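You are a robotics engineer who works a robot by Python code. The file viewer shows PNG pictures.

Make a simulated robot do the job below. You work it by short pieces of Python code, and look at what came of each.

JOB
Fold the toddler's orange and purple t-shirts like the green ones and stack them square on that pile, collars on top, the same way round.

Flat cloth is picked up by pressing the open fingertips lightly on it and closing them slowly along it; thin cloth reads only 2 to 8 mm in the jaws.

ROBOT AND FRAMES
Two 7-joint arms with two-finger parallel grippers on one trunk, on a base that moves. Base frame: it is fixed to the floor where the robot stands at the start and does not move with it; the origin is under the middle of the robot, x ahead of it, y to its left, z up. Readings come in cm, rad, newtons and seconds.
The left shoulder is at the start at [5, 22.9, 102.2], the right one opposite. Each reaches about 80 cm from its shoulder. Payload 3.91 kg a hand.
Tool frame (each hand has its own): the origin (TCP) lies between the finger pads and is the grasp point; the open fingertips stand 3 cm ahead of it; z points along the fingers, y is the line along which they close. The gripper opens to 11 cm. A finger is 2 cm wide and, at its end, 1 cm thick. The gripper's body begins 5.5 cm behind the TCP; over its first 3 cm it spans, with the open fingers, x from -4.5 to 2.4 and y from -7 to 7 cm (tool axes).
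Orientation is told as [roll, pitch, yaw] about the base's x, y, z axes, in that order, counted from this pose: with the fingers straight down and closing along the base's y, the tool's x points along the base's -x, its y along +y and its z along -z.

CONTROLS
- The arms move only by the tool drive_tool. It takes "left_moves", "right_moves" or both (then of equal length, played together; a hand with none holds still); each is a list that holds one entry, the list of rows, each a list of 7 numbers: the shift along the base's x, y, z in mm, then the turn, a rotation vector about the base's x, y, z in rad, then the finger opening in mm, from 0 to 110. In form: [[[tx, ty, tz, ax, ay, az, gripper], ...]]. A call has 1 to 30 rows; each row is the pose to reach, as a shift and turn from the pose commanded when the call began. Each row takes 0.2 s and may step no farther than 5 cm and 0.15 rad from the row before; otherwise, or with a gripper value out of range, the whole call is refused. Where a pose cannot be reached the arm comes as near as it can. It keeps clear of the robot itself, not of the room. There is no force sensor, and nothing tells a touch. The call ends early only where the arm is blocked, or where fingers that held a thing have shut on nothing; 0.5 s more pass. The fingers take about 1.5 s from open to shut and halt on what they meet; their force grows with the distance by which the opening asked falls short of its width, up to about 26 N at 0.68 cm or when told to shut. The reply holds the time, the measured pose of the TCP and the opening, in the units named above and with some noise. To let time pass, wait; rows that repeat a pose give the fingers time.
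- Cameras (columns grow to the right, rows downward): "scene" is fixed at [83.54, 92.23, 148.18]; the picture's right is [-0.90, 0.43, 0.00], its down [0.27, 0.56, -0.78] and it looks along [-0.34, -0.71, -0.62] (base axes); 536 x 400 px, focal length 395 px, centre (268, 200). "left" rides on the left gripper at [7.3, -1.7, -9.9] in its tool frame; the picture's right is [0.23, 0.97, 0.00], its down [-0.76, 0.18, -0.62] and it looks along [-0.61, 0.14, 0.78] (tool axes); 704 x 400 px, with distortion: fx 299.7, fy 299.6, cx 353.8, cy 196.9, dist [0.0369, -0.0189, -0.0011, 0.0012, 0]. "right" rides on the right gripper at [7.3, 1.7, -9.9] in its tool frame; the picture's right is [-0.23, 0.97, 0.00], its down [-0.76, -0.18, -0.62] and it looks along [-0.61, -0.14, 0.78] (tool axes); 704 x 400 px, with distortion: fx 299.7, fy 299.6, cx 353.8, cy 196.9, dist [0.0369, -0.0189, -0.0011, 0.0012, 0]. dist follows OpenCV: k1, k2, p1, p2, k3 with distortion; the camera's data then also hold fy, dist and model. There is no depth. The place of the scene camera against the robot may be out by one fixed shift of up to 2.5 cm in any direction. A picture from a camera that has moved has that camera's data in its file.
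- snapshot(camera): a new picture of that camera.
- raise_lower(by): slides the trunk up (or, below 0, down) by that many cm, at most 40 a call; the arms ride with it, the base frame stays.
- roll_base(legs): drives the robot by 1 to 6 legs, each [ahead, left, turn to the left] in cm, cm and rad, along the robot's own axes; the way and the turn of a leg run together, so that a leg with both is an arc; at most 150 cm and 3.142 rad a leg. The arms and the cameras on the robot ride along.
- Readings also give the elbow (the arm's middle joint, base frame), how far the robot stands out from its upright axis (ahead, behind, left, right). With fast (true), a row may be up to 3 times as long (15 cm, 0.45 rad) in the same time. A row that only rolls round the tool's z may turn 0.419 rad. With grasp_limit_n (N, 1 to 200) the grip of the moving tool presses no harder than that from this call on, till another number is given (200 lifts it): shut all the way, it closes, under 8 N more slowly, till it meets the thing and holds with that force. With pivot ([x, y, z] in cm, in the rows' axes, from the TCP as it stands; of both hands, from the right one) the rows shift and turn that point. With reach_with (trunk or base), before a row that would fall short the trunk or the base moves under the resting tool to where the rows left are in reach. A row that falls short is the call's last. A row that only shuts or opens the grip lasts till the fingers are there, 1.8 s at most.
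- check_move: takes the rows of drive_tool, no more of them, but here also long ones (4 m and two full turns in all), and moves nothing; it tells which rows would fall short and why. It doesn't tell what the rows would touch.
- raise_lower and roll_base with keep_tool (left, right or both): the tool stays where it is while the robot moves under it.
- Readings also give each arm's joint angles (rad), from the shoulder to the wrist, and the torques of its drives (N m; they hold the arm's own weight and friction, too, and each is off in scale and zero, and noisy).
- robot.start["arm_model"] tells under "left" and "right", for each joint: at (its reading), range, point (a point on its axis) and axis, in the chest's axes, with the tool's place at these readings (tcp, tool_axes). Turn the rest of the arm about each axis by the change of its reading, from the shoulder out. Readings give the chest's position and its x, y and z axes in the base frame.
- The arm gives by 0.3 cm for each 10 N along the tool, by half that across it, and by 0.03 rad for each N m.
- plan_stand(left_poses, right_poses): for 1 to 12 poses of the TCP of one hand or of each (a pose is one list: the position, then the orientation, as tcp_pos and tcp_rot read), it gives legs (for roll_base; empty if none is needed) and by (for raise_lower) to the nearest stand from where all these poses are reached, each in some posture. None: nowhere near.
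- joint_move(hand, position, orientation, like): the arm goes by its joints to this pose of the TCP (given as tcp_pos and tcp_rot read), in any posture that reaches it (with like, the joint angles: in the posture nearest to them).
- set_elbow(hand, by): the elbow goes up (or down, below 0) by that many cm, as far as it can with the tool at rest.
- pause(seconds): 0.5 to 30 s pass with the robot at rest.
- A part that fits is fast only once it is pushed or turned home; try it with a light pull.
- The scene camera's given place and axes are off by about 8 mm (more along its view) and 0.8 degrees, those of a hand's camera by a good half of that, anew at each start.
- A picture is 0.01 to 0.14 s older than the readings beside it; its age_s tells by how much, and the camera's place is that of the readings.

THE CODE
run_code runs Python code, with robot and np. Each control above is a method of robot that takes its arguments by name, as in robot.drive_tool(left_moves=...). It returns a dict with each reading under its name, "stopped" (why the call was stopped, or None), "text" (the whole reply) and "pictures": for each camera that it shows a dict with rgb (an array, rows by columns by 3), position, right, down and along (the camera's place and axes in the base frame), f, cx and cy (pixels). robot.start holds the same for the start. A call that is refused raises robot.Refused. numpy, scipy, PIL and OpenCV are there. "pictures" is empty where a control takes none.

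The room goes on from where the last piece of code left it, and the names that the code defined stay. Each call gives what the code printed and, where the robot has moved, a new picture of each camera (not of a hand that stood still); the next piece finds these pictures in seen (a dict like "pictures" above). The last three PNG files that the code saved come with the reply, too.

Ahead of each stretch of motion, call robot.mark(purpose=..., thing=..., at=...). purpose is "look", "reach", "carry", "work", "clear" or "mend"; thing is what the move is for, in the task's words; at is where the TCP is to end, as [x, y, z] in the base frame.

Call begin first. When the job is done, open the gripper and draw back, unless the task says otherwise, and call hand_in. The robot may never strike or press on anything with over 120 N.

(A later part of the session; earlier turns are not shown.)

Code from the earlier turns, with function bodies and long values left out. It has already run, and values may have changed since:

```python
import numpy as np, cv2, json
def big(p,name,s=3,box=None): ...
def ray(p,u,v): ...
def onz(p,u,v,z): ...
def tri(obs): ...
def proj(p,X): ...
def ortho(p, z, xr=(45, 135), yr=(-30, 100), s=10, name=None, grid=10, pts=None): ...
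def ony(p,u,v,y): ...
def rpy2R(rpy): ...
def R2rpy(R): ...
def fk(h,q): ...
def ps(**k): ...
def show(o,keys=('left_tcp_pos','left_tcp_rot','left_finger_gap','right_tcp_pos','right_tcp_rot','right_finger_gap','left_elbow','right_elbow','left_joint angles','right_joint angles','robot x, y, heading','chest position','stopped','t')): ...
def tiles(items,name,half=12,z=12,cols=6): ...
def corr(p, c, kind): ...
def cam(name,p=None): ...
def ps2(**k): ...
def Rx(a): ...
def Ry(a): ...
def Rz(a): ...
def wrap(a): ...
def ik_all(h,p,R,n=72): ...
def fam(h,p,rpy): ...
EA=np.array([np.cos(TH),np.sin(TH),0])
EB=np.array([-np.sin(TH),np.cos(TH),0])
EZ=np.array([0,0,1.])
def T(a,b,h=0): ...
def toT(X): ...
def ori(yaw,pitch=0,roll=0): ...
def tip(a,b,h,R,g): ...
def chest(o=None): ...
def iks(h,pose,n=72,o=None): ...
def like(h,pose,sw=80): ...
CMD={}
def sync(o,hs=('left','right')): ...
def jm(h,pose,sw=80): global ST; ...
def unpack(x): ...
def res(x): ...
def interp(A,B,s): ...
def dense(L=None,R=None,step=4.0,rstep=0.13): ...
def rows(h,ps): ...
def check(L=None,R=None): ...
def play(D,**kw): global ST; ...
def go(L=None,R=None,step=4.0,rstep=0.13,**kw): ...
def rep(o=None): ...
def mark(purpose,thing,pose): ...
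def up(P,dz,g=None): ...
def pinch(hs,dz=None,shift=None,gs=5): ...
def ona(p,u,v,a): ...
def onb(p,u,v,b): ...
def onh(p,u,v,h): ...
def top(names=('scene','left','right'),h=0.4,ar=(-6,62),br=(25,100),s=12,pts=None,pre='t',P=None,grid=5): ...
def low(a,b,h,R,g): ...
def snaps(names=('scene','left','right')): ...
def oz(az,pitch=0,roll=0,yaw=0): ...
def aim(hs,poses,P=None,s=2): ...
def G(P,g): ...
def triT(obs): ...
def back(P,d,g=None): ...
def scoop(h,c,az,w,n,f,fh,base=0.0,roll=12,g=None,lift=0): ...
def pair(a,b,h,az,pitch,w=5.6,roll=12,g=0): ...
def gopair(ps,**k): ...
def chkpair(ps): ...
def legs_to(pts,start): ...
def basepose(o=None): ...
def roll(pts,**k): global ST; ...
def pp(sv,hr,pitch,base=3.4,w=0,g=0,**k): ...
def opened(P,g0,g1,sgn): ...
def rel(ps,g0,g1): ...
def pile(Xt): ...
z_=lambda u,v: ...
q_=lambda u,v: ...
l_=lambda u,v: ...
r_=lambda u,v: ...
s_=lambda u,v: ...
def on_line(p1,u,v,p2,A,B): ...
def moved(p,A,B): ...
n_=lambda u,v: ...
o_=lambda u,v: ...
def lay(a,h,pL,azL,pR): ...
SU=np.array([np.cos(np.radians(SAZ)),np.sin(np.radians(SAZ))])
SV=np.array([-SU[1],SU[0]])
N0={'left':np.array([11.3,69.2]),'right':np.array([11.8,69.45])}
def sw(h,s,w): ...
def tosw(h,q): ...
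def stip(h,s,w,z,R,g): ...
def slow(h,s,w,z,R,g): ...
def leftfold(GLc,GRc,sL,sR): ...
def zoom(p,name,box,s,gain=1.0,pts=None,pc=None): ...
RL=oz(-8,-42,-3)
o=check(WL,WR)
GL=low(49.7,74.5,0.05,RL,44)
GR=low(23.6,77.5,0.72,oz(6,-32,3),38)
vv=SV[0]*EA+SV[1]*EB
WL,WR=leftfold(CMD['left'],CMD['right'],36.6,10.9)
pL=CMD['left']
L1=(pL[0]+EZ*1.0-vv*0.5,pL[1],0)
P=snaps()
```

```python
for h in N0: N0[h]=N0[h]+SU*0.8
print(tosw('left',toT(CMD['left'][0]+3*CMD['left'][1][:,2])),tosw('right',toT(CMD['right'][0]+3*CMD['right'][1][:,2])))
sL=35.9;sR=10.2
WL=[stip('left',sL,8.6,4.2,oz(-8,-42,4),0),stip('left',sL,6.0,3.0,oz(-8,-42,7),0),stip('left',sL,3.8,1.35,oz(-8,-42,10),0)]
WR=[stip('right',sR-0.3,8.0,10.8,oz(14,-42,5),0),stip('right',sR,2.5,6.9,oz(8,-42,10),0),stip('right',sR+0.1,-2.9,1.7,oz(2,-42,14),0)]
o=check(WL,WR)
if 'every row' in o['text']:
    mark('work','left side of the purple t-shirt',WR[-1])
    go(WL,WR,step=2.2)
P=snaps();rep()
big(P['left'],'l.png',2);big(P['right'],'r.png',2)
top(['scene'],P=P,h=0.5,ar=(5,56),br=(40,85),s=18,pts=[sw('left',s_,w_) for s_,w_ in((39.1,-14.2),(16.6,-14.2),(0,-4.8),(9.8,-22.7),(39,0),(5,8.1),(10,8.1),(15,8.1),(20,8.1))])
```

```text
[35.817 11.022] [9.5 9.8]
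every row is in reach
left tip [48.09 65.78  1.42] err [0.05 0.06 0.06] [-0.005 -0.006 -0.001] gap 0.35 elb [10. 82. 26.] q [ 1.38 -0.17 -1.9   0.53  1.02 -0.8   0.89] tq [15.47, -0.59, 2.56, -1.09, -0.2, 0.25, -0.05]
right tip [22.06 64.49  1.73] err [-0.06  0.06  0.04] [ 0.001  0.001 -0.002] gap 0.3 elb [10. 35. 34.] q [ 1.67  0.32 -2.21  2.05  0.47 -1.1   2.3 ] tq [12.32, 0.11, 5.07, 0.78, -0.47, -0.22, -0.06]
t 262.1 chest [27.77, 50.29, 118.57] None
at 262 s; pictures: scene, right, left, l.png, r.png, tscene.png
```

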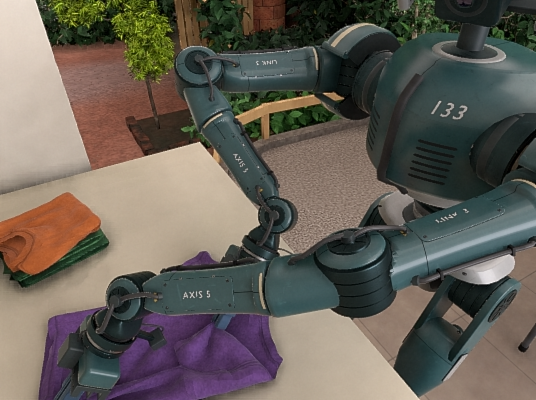

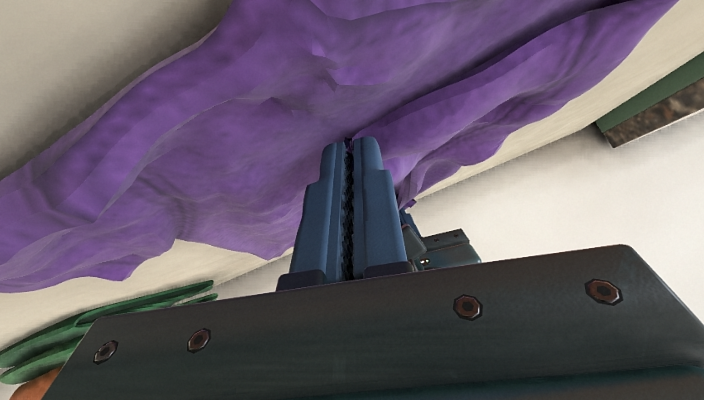

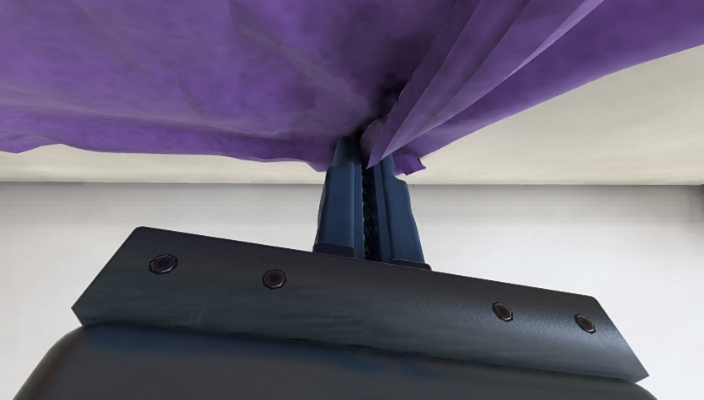

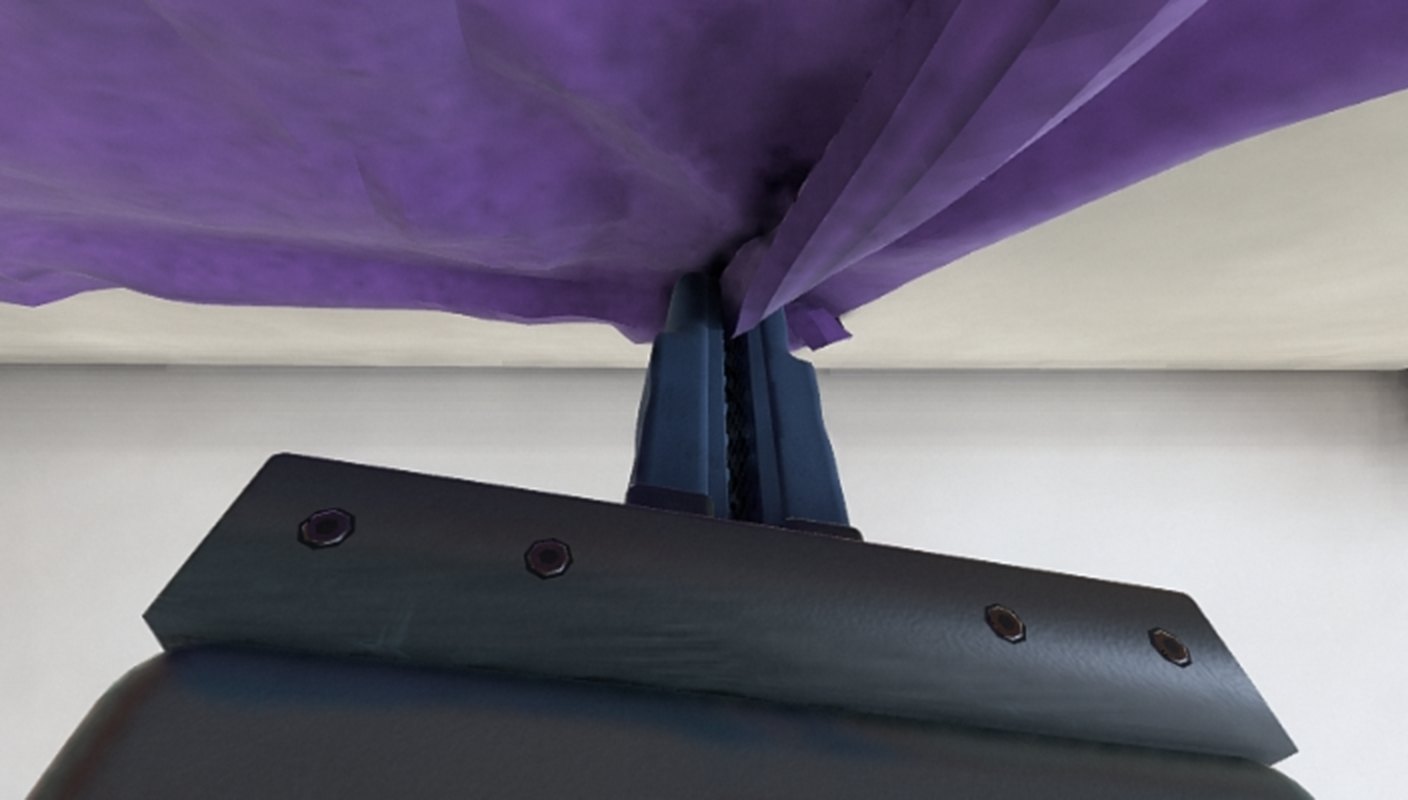

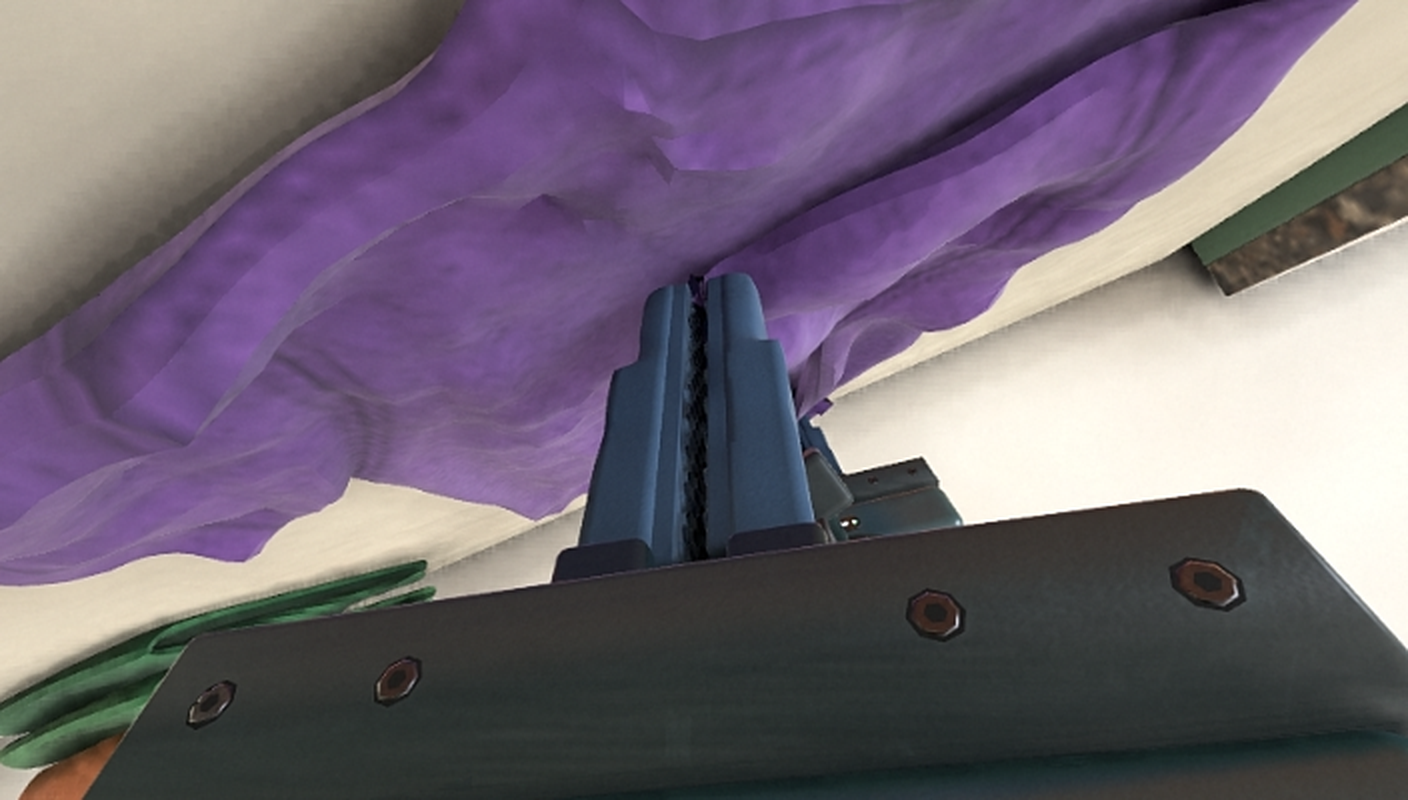

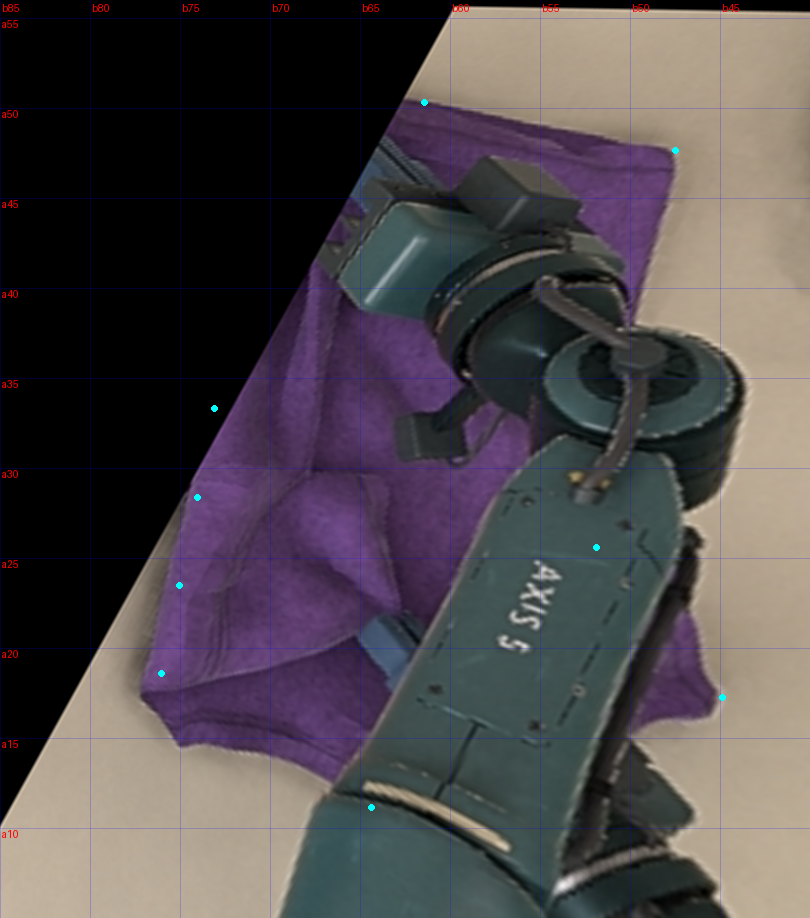

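```python
pl=cam('left',P['left']);pr=cam('right',P['right'])
print(toT(pl['position']),toT(pr['position']))
for uv in((700,46),(600,77),(500,118),(430,153)):
    print(uv,[tosw('left',onh(pl,*uv,hh)).round(1) for hh in(0.4,0.8,1.2)])
for uv in((676,2),(632,47),(580,94),(512,133),(495,155)):
    print(uv,[tosw('right',onh(pr,*uv,hh)).round(1) for hh in(0.4,0.8,1.2)])
big(P['scene'],'s.png',4,box=(30,240,300,400))
```

```text
[33.175 64.957  5.572] [ 8.379 64.626  6.362]
(700, 46) [array([27. , 11.2]), array([26.5, 10.4]), array([26.1,  9.4])]
(600, 77) [array([28.8, 10.1]), array([28.2,  9.3]), array([27.7,  8.5])]
(500, 118) [array([32.3,  9.2]), array([31.6,  8.5]), array([30.7,  7.8])]
(430, 153) [array([37.9,  8.8]), array([36.6,  8.1]), array([35.4,  7.4])]
(676, 2) [array([ 9.4, 16.5]), array([ 8.5, 15. ]), array([ 7.6, 13.5])]
(632, 47) [array([13.5, 18.2]), array([12.4, 16.7]), array([11.3, 15.1])]
(580, 94) [array([20.2, 20.3]), array([18.6, 18.5]), array([17.1, 16.8])]
(512, 133) [array([24.9, 16.2]), array([23.1, 14.8]), array([21.1, 13.3])]
(495, 155) [array([34.1, 19.5]), array([31.5, 17.8]), array([29. , 16.1])]
at 262 s; pictures: s.png
```

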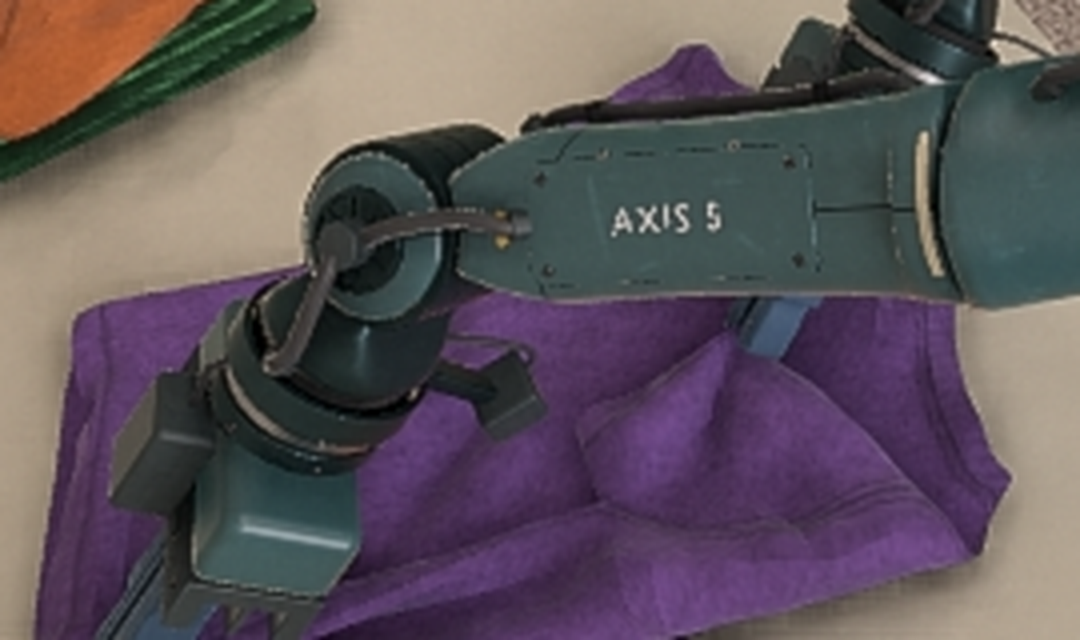

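```python
RLf=oz(-8,-42,10);RRf=oz(2,-42,14)
mark('work','left side of the purple t-shirt',stip('right',10.3,-4.5,1.6,RRf,0))
go([stip('left',35.9,3.6,1.3,RLf,0)],[stip('right',10.3,-4.5,1.6,RRf,0)],step=1.0)
WL=[stip('left',35.9,3.2,1.3,RLf,18),stip('left',35.9,3.2,1.3,RLf,20),stip('left',35.9,1.0,1.45,RLf,20),stip('left',35.2,0.2,5.5,RLf,24),
    tip(42,65,11,oz(-8,-30,5),30),tip(32,66,14,oz(-10,-16,2),36),tip(22,63,14.5,oz(-14,-8,0),36),tip(13.5,57,14,oz(-16,-8,0),36)]
WR=[stip('right',10.3,-4.9,1.6,RRf,18),stip('right',10.3,-4.9,1.6,RRf,20),stip('right',10.3,-6.9,1.7,RRf,20),stip('right',10.0,-8.2,5.5,RRf,24),
    tip(23,51,10,oz(-2,-32,8),30),tip(31,45,11,oz(-6,-26,4),36),tip(38,45.5,10,oz(-9,-26,3),36),tip(42,47,8,oz(-10,-30,3),36)]
o=check(WL,WR)
if 'every row' in o['text']:
    mark('clear','left side of the purple t-shirt',WR[3])
    go(WL[:4],WR[:4],step=2.6)
    mark('reach','right edge of the purple t-shirt',WR[-1])
    go(WL[4:],WR[4:],step=4.5)
P=snaps();rep()
big(P['left'],'l.png',2)
top(['left','scene'],P=P,h=0.8,ar=(5,58),br=(38,85),s=17,pts=[sw('left',s_,w_) for s_,w_ in((39.1,-14.2),(16.6,-14.2),(0,-4.8),(9.8,-22.7),(39,0),(5,8.1),(10,8.1),(15,8.1),(20,8.1),(25,8.1),(30,8.1),(35,8.1),(39,8.1))])
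```

```text
every row is in reach
left tip [13.55 57.07 13.96] err [ 0.04  0.06 -0.04] [ 0.005 -0.002  0.005] gap 3.56 elb [11. 88. 37.] q [ 1.72  0.02 -1.61  1.68  1.58 -1.49  1.39] tq [11.67, 1.54, 6.39, -1.46, -0.05, 0.04, -0.12]
right tip [42.   47.13  7.97] err [-0.    0.14 -0.02] [-0.003  0.004 -0.   ] gap 3.59 elb [ 9. 31. 37.] q [ 1.75  0.48 -2.08  1.29  1.38 -0.9   1.15] tq [15.91, 0.11, 5.3, -1.68, -0.45, 0.32, 0.02]
t 267.4 chest [27.81, 50.29, 118.6] None
at 267 s; pictures: scene, right, left, l.png, tleft.png, tscene.png
```

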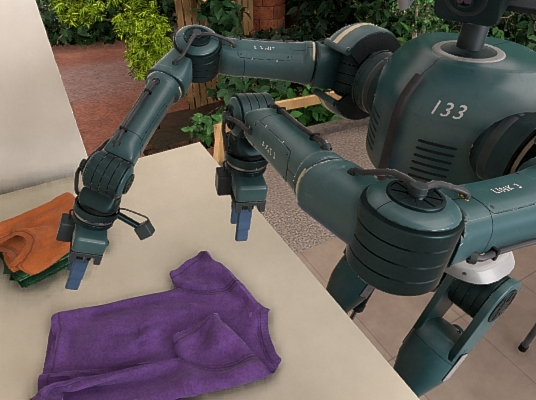

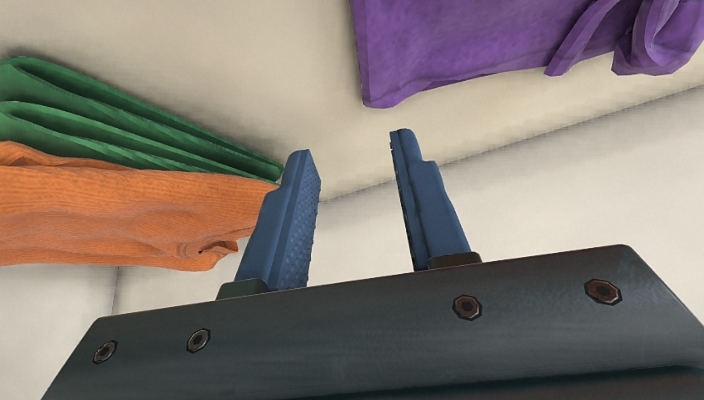

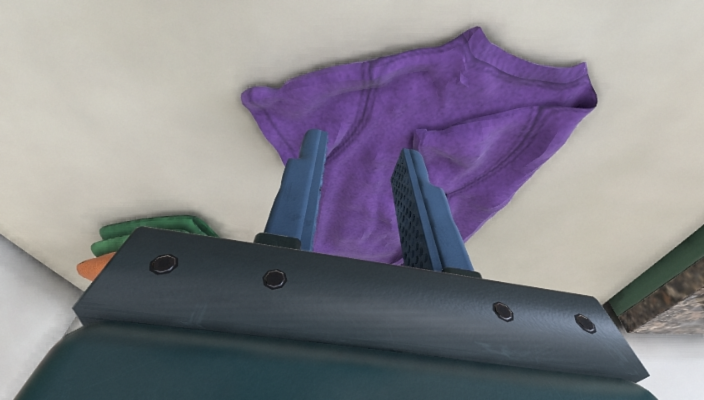

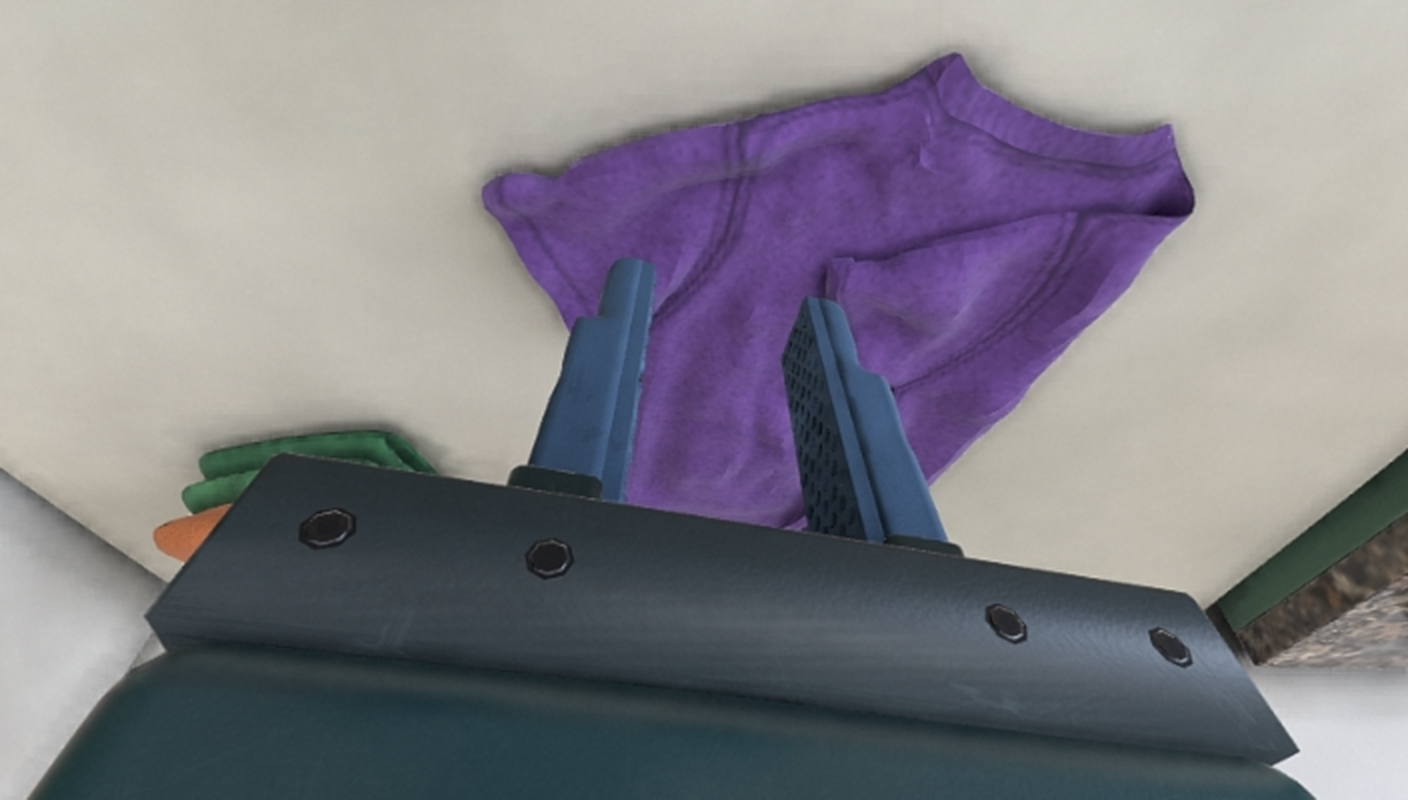

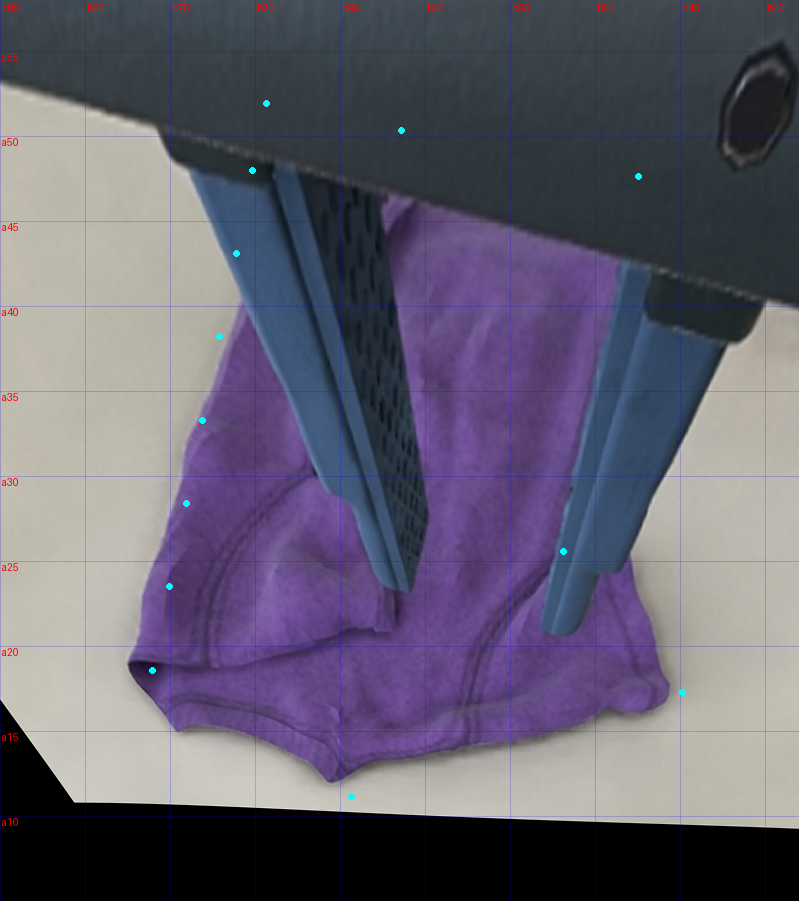

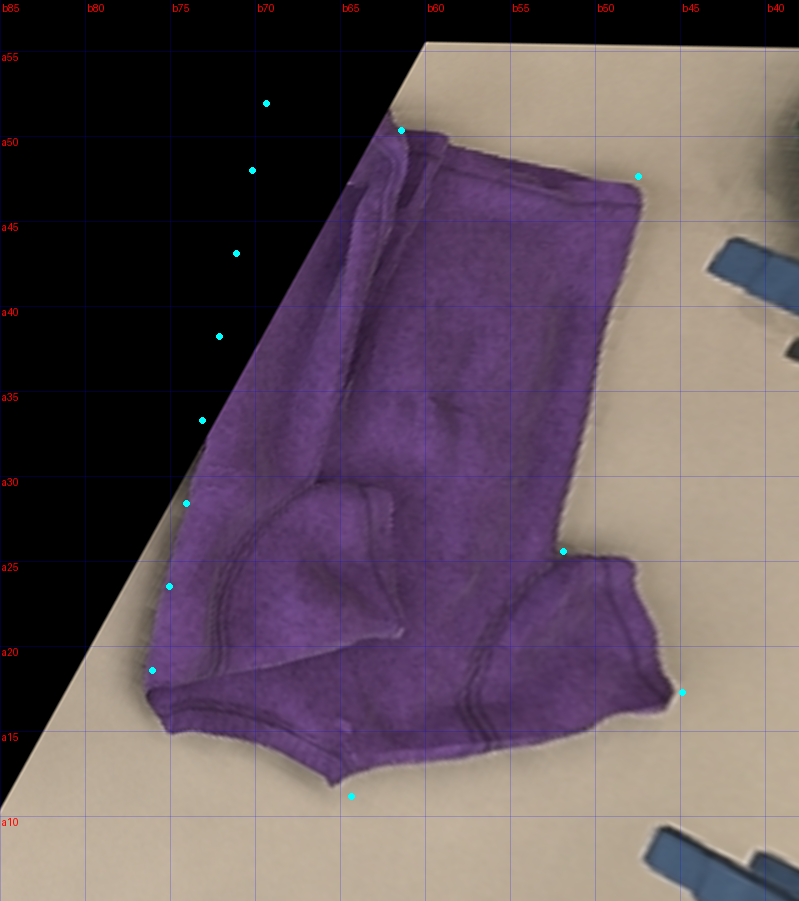

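```python
zoom(P['right'],'r.png',(440,0,704,150),5,1.3)
zoom(P['scene'],'s.png',(25,300,205,400),7,1.5)
top(['right'],P=P,h=0.8,ar=(35,58),br=(40,80),s=24)
print(toT(cam('right',P['right'])['position']))
```

```text
[29.99  50.619 15.194]
at 267 s; pictures: r.png, s.png, tright.png
```

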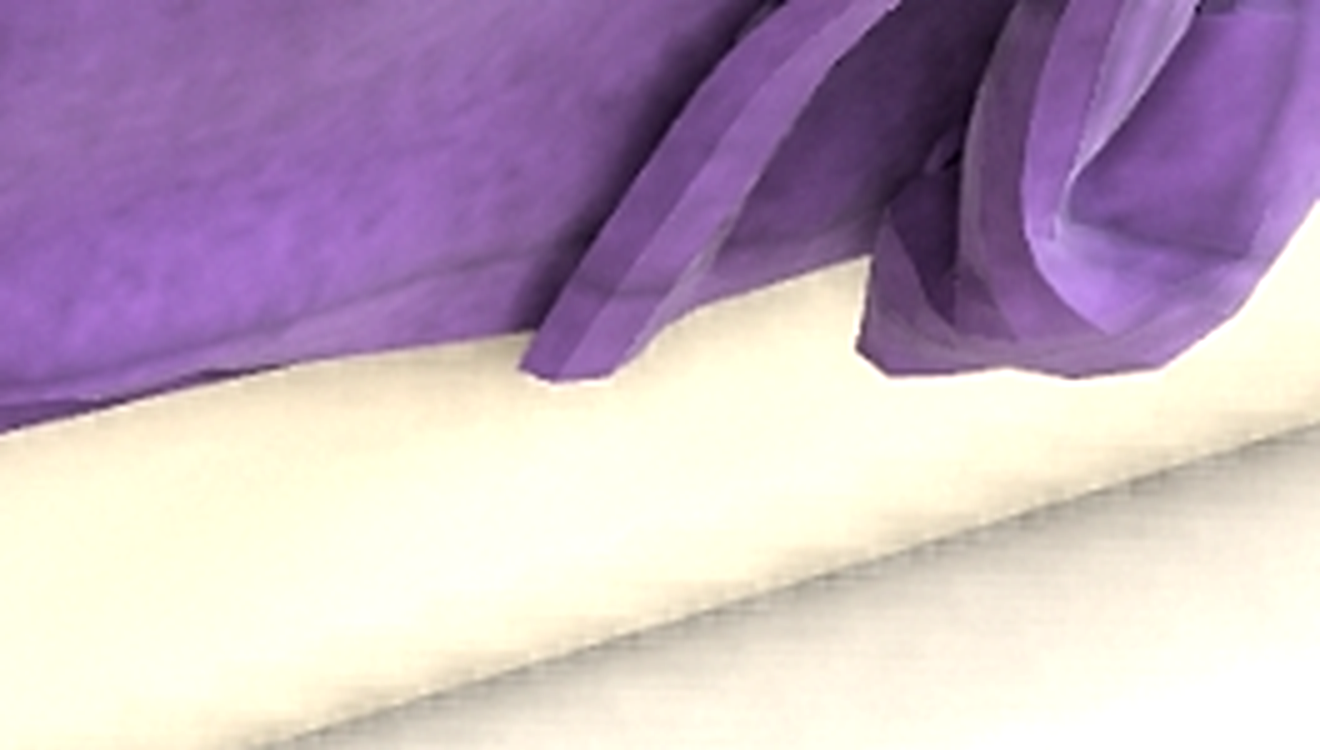

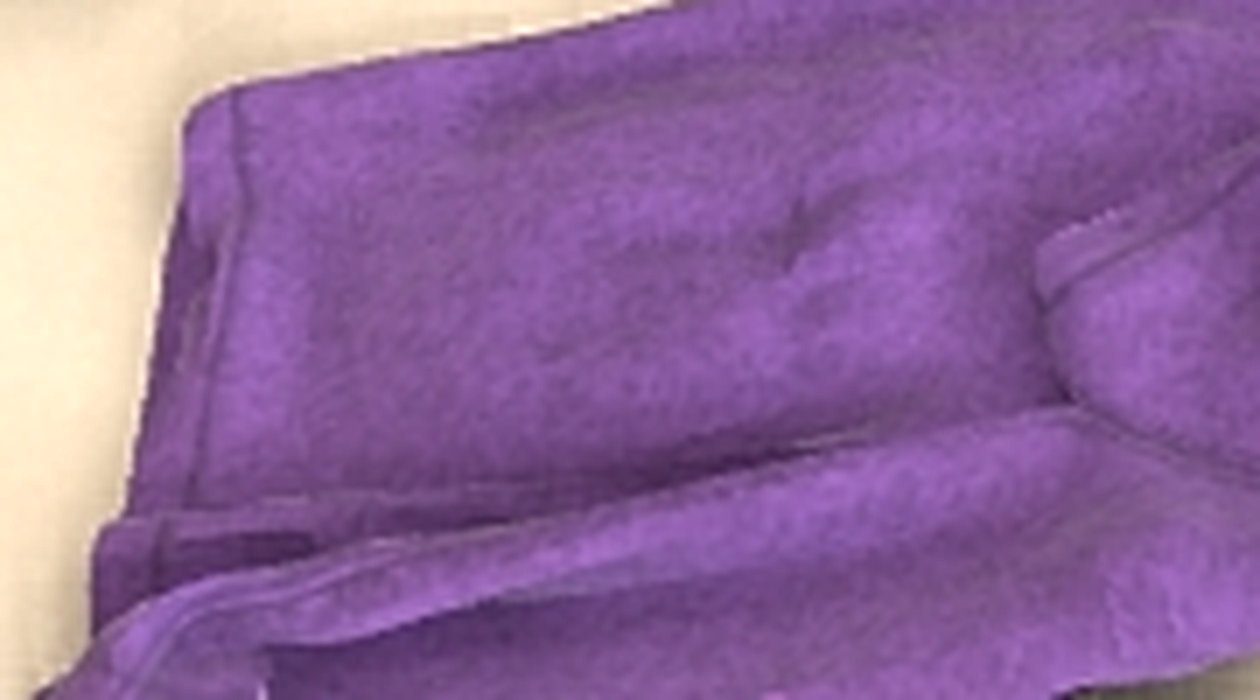

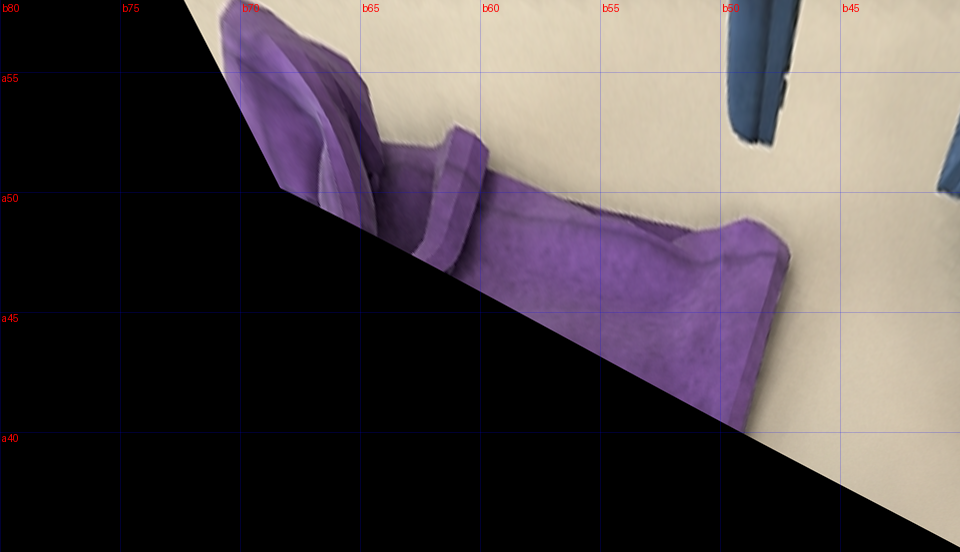

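```python
SAZ=-13.8
SU=np.array([np.cos(np.radians(SAZ)),np.sin(np.radians(SAZ))]);SV=np.array([-SU[1],SU[0]])
N0={'left':np.array([13.35,70.25]),'right':np.array([13.75,70.25])}
vv=SV[0]*EA+SV[1]*EB;uu=SU[0]*EA+SU[1]*EB
RRh=oz(-12,-34,3);RLs=oz(-18,-36,3)
GR=low(45.8,48.6,0.3,RRh,38);GL=low(18.8,46.9,0.05,RLs,38)
print(tosw('right',(45.8,48.6)),tosw('left',(18.8,46.9)))
def rightfold(sR,sL,wR,wL):
    WR=[up(G(GR,0),0.8),stip('right',sR,-9.6,3.8,oz(-12,-36,-4),0),stip('right',sR,-7.4,2.9,oz(-12,-37,-7),0),stip('right',sR,wR,1.55,oz(-12,-38,-10),0)]
    WL=[stip('left',sL,-16.0,5.2,oz(-20,-40,0),0),stip('left',sL-0.2,-8.8,10.0,oz(-20,-42,-5),0),stip('left',sL,-3.2,6.8,oz(-18,-42,-10),0),stip('left',sL,wL,2.3,oz(-16,-42,-14),0)]
    return WL,WR
WL,WR=rightfold(36.2,10.6,-5.7,2.0)
AL=[tip(15.5,51,8.5,oz(-18,-22,2),38),up(GL,3.3)];AR=[tip(44.3,48,6,oz(-11,-32,3),38),up(GR,3.3)]
o=check(AL+[GL]+WL,AR+[GR]+WR)
if 'every row' in o['text']:
    mark('reach','right edge of the purple t-shirt',GL)
    go(AL,AR,step=3.8)
    P=aim(['left','right'],[GL,GR])
rep()
```

```text
[ 36.289 -13.38 ] [ 10.862 -21.376]
every row is in reach
left tip [18.8  46.91  4.05] err [-0.01  0.01  0.03] [ 0.002 -0.003  0.002] gap 3.86 elb [ 9. 78. 33.] q [ 1.6  -0.32 -1.94  1.45  0.97 -1.24  1.66] tq [11.85, 0.69, 5.36, -1.03, -0.61, -0.22, -0.02]
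right tip [45.8  48.74  4.27] err [-0.01  0.15  0.04] [-0.003  0.003  0.   ] gap 3.89 elb [10. 35. 34.] q [ 1.65  0.33 -2.11  1.07  1.33 -0.81  1.2 ] tq [16.8, 0.32, 4.16, -1.88, -0.53, 0.29, 0.04]
t 268.9 chest [27.78, 50.28, 118.55] None
at 269 s; pictures: scene, right, left, aim_left.png, aim_right.png
```

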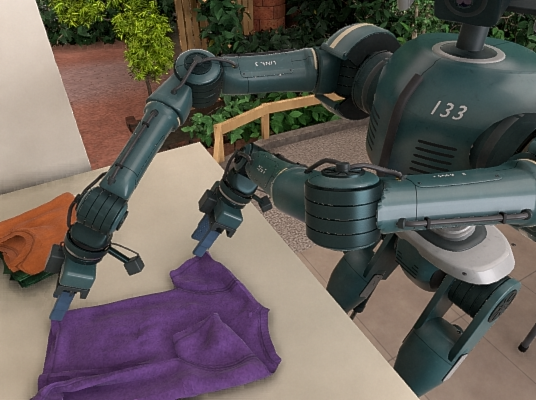

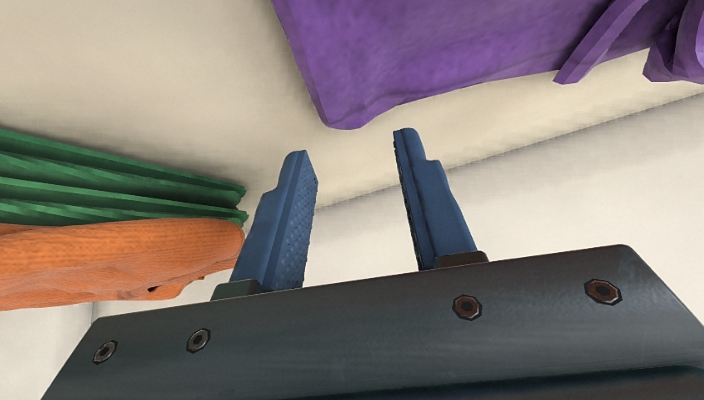

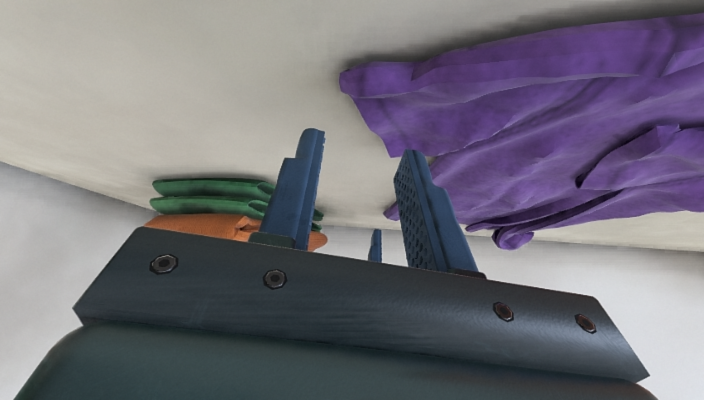

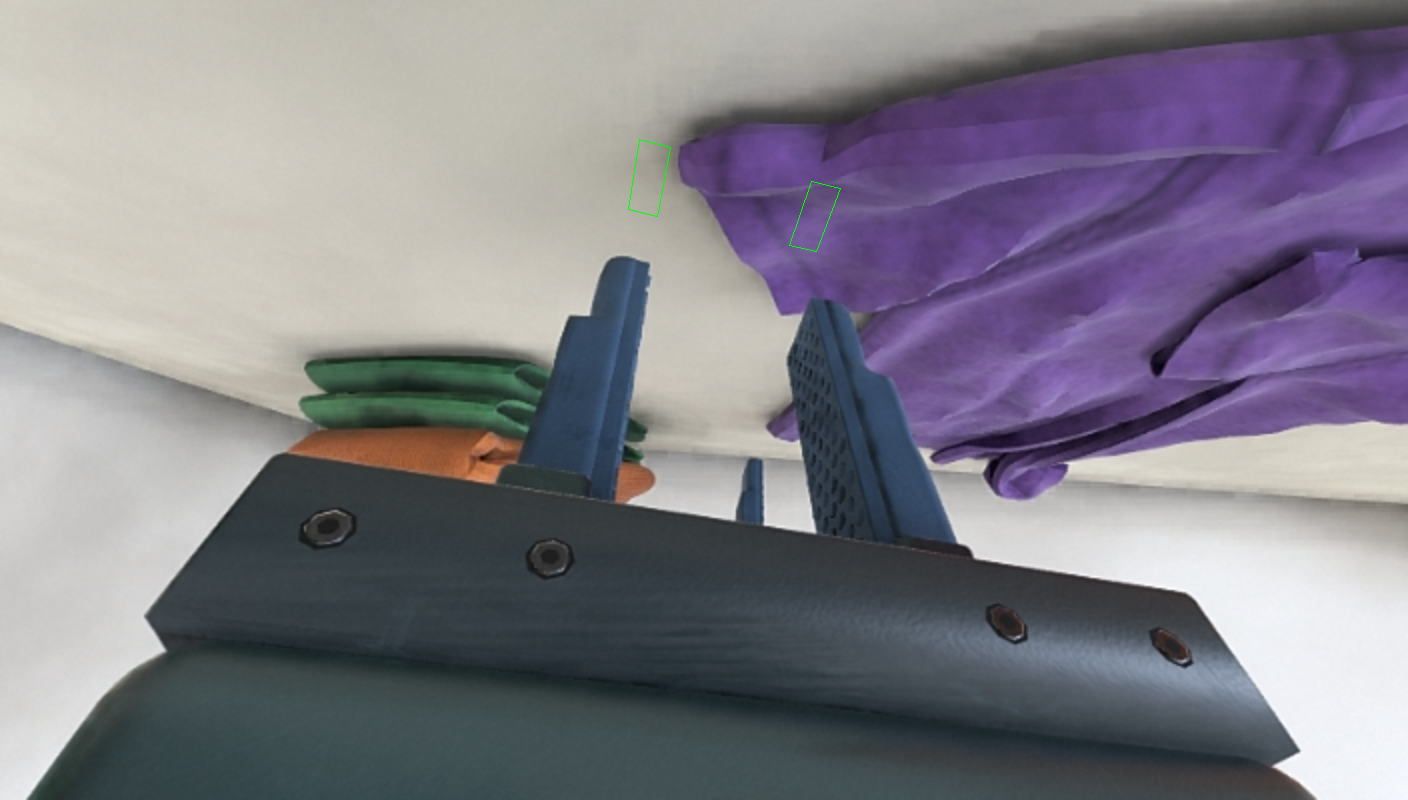

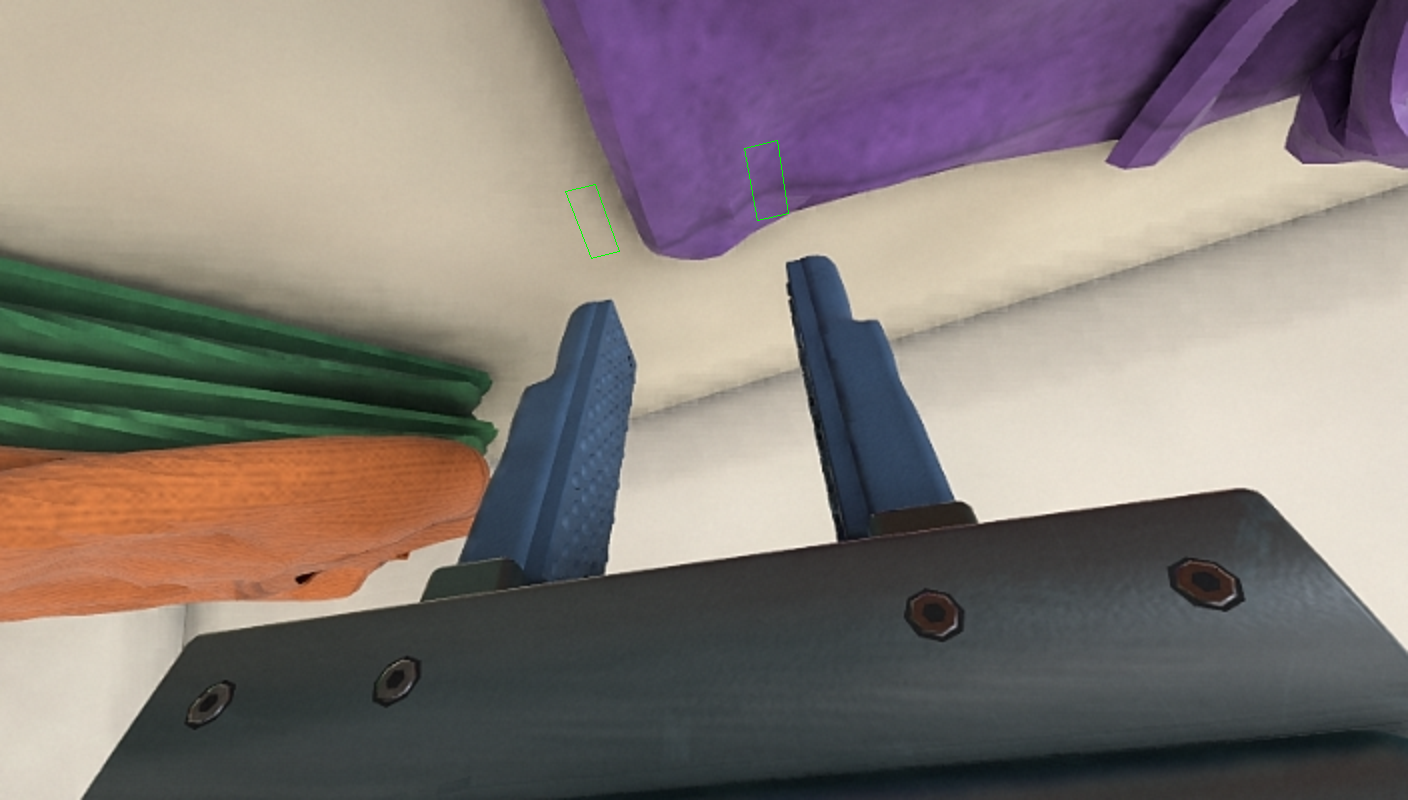

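```python
GR=low(45.4,48.65,0.27,RRh,38);GL=low(18.6,46.8,0.03,RLs,38)
mark('reach','right edge of the purple t-shirt',GL)
go([up(GL,0.7),GL],[up(GR,0.7),GR],step=2.7)
pinch(['left','right'],shift={'left':vv*1.2,'right':vv*1.2})
rep()
pR=CMD['right'];pL=CMD['left']
mark('work','right side of the purple t-shirt',WL[-1])
go([(pL[0]+EZ*3.0+vv*2.2,oz(-19,-38,1),0)],[(pR[0]+EZ*1.0+vv*0.6,pR[1],0)],step=2.0)
P=snaps();rep()
big(P['left'],'l.png',2);big(P['right'],'r.png',2)
for h in('left','right'): print(tosw(h,toT(CMD[h][0]+3*CMD[h][1][:,2])))
```

```text
left tip [18.91 48.01  0.7 ] err [0.01 0.06 0.  ] [-0.004 -0.002 -0.001] gap 0.3 elb [10. 79. 29.] q [ 1.48 -0.28 -1.95  1.46  0.85 -1.25  1.66] tq [10.4, 0.41, 4.97, -0.44, -0.26, -0.22, -0.09]
right tip [45.65 49.81  1.09] err [-0.04  0.    0.18] [-0.004 -0.002  0.001] gap 0.38 elb [11. 36. 32.] q [ 1.58  0.29 -2.12  1.02  1.28 -0.77  1.25] tq [14.46, -1.02, 3.88, -1.27, -0.14, 0.28, -0.01]
t 271.6 chest [27.74, 50.26, 118.56] None
left tip [19.48 50.    3.75] err [ 0.02  0.03 -0.01] [-0.003 -0.001  0.004] gap 0.3 elb [11. 82. 31.] q [ 1.53 -0.17 -1.91  1.6   0.82 -1.26  1.68] tq [11.53, -0.38, 5.8, -0.73, -0.47, -0.17, -0.1]
right tip [45.79 50.48  1.88] err [-0.05  0.08 -0.03] [-0.003  0.     0.001] gap 0.35 elb [11. 37. 32.] q [ 1.59  0.28 -2.11  1.02  1.29 -0.79  1.24] tq [16.98, 0.2, 4.2, -1.85, -0.42, 0.23, 0.0]
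t 272.5 chest [27.79, 50.26, 118.55] None
[ 10.767 -18.245]
[ 35.889 -11.627]
at 273 s; pictures: scene, right, left, l.png, r.png
```

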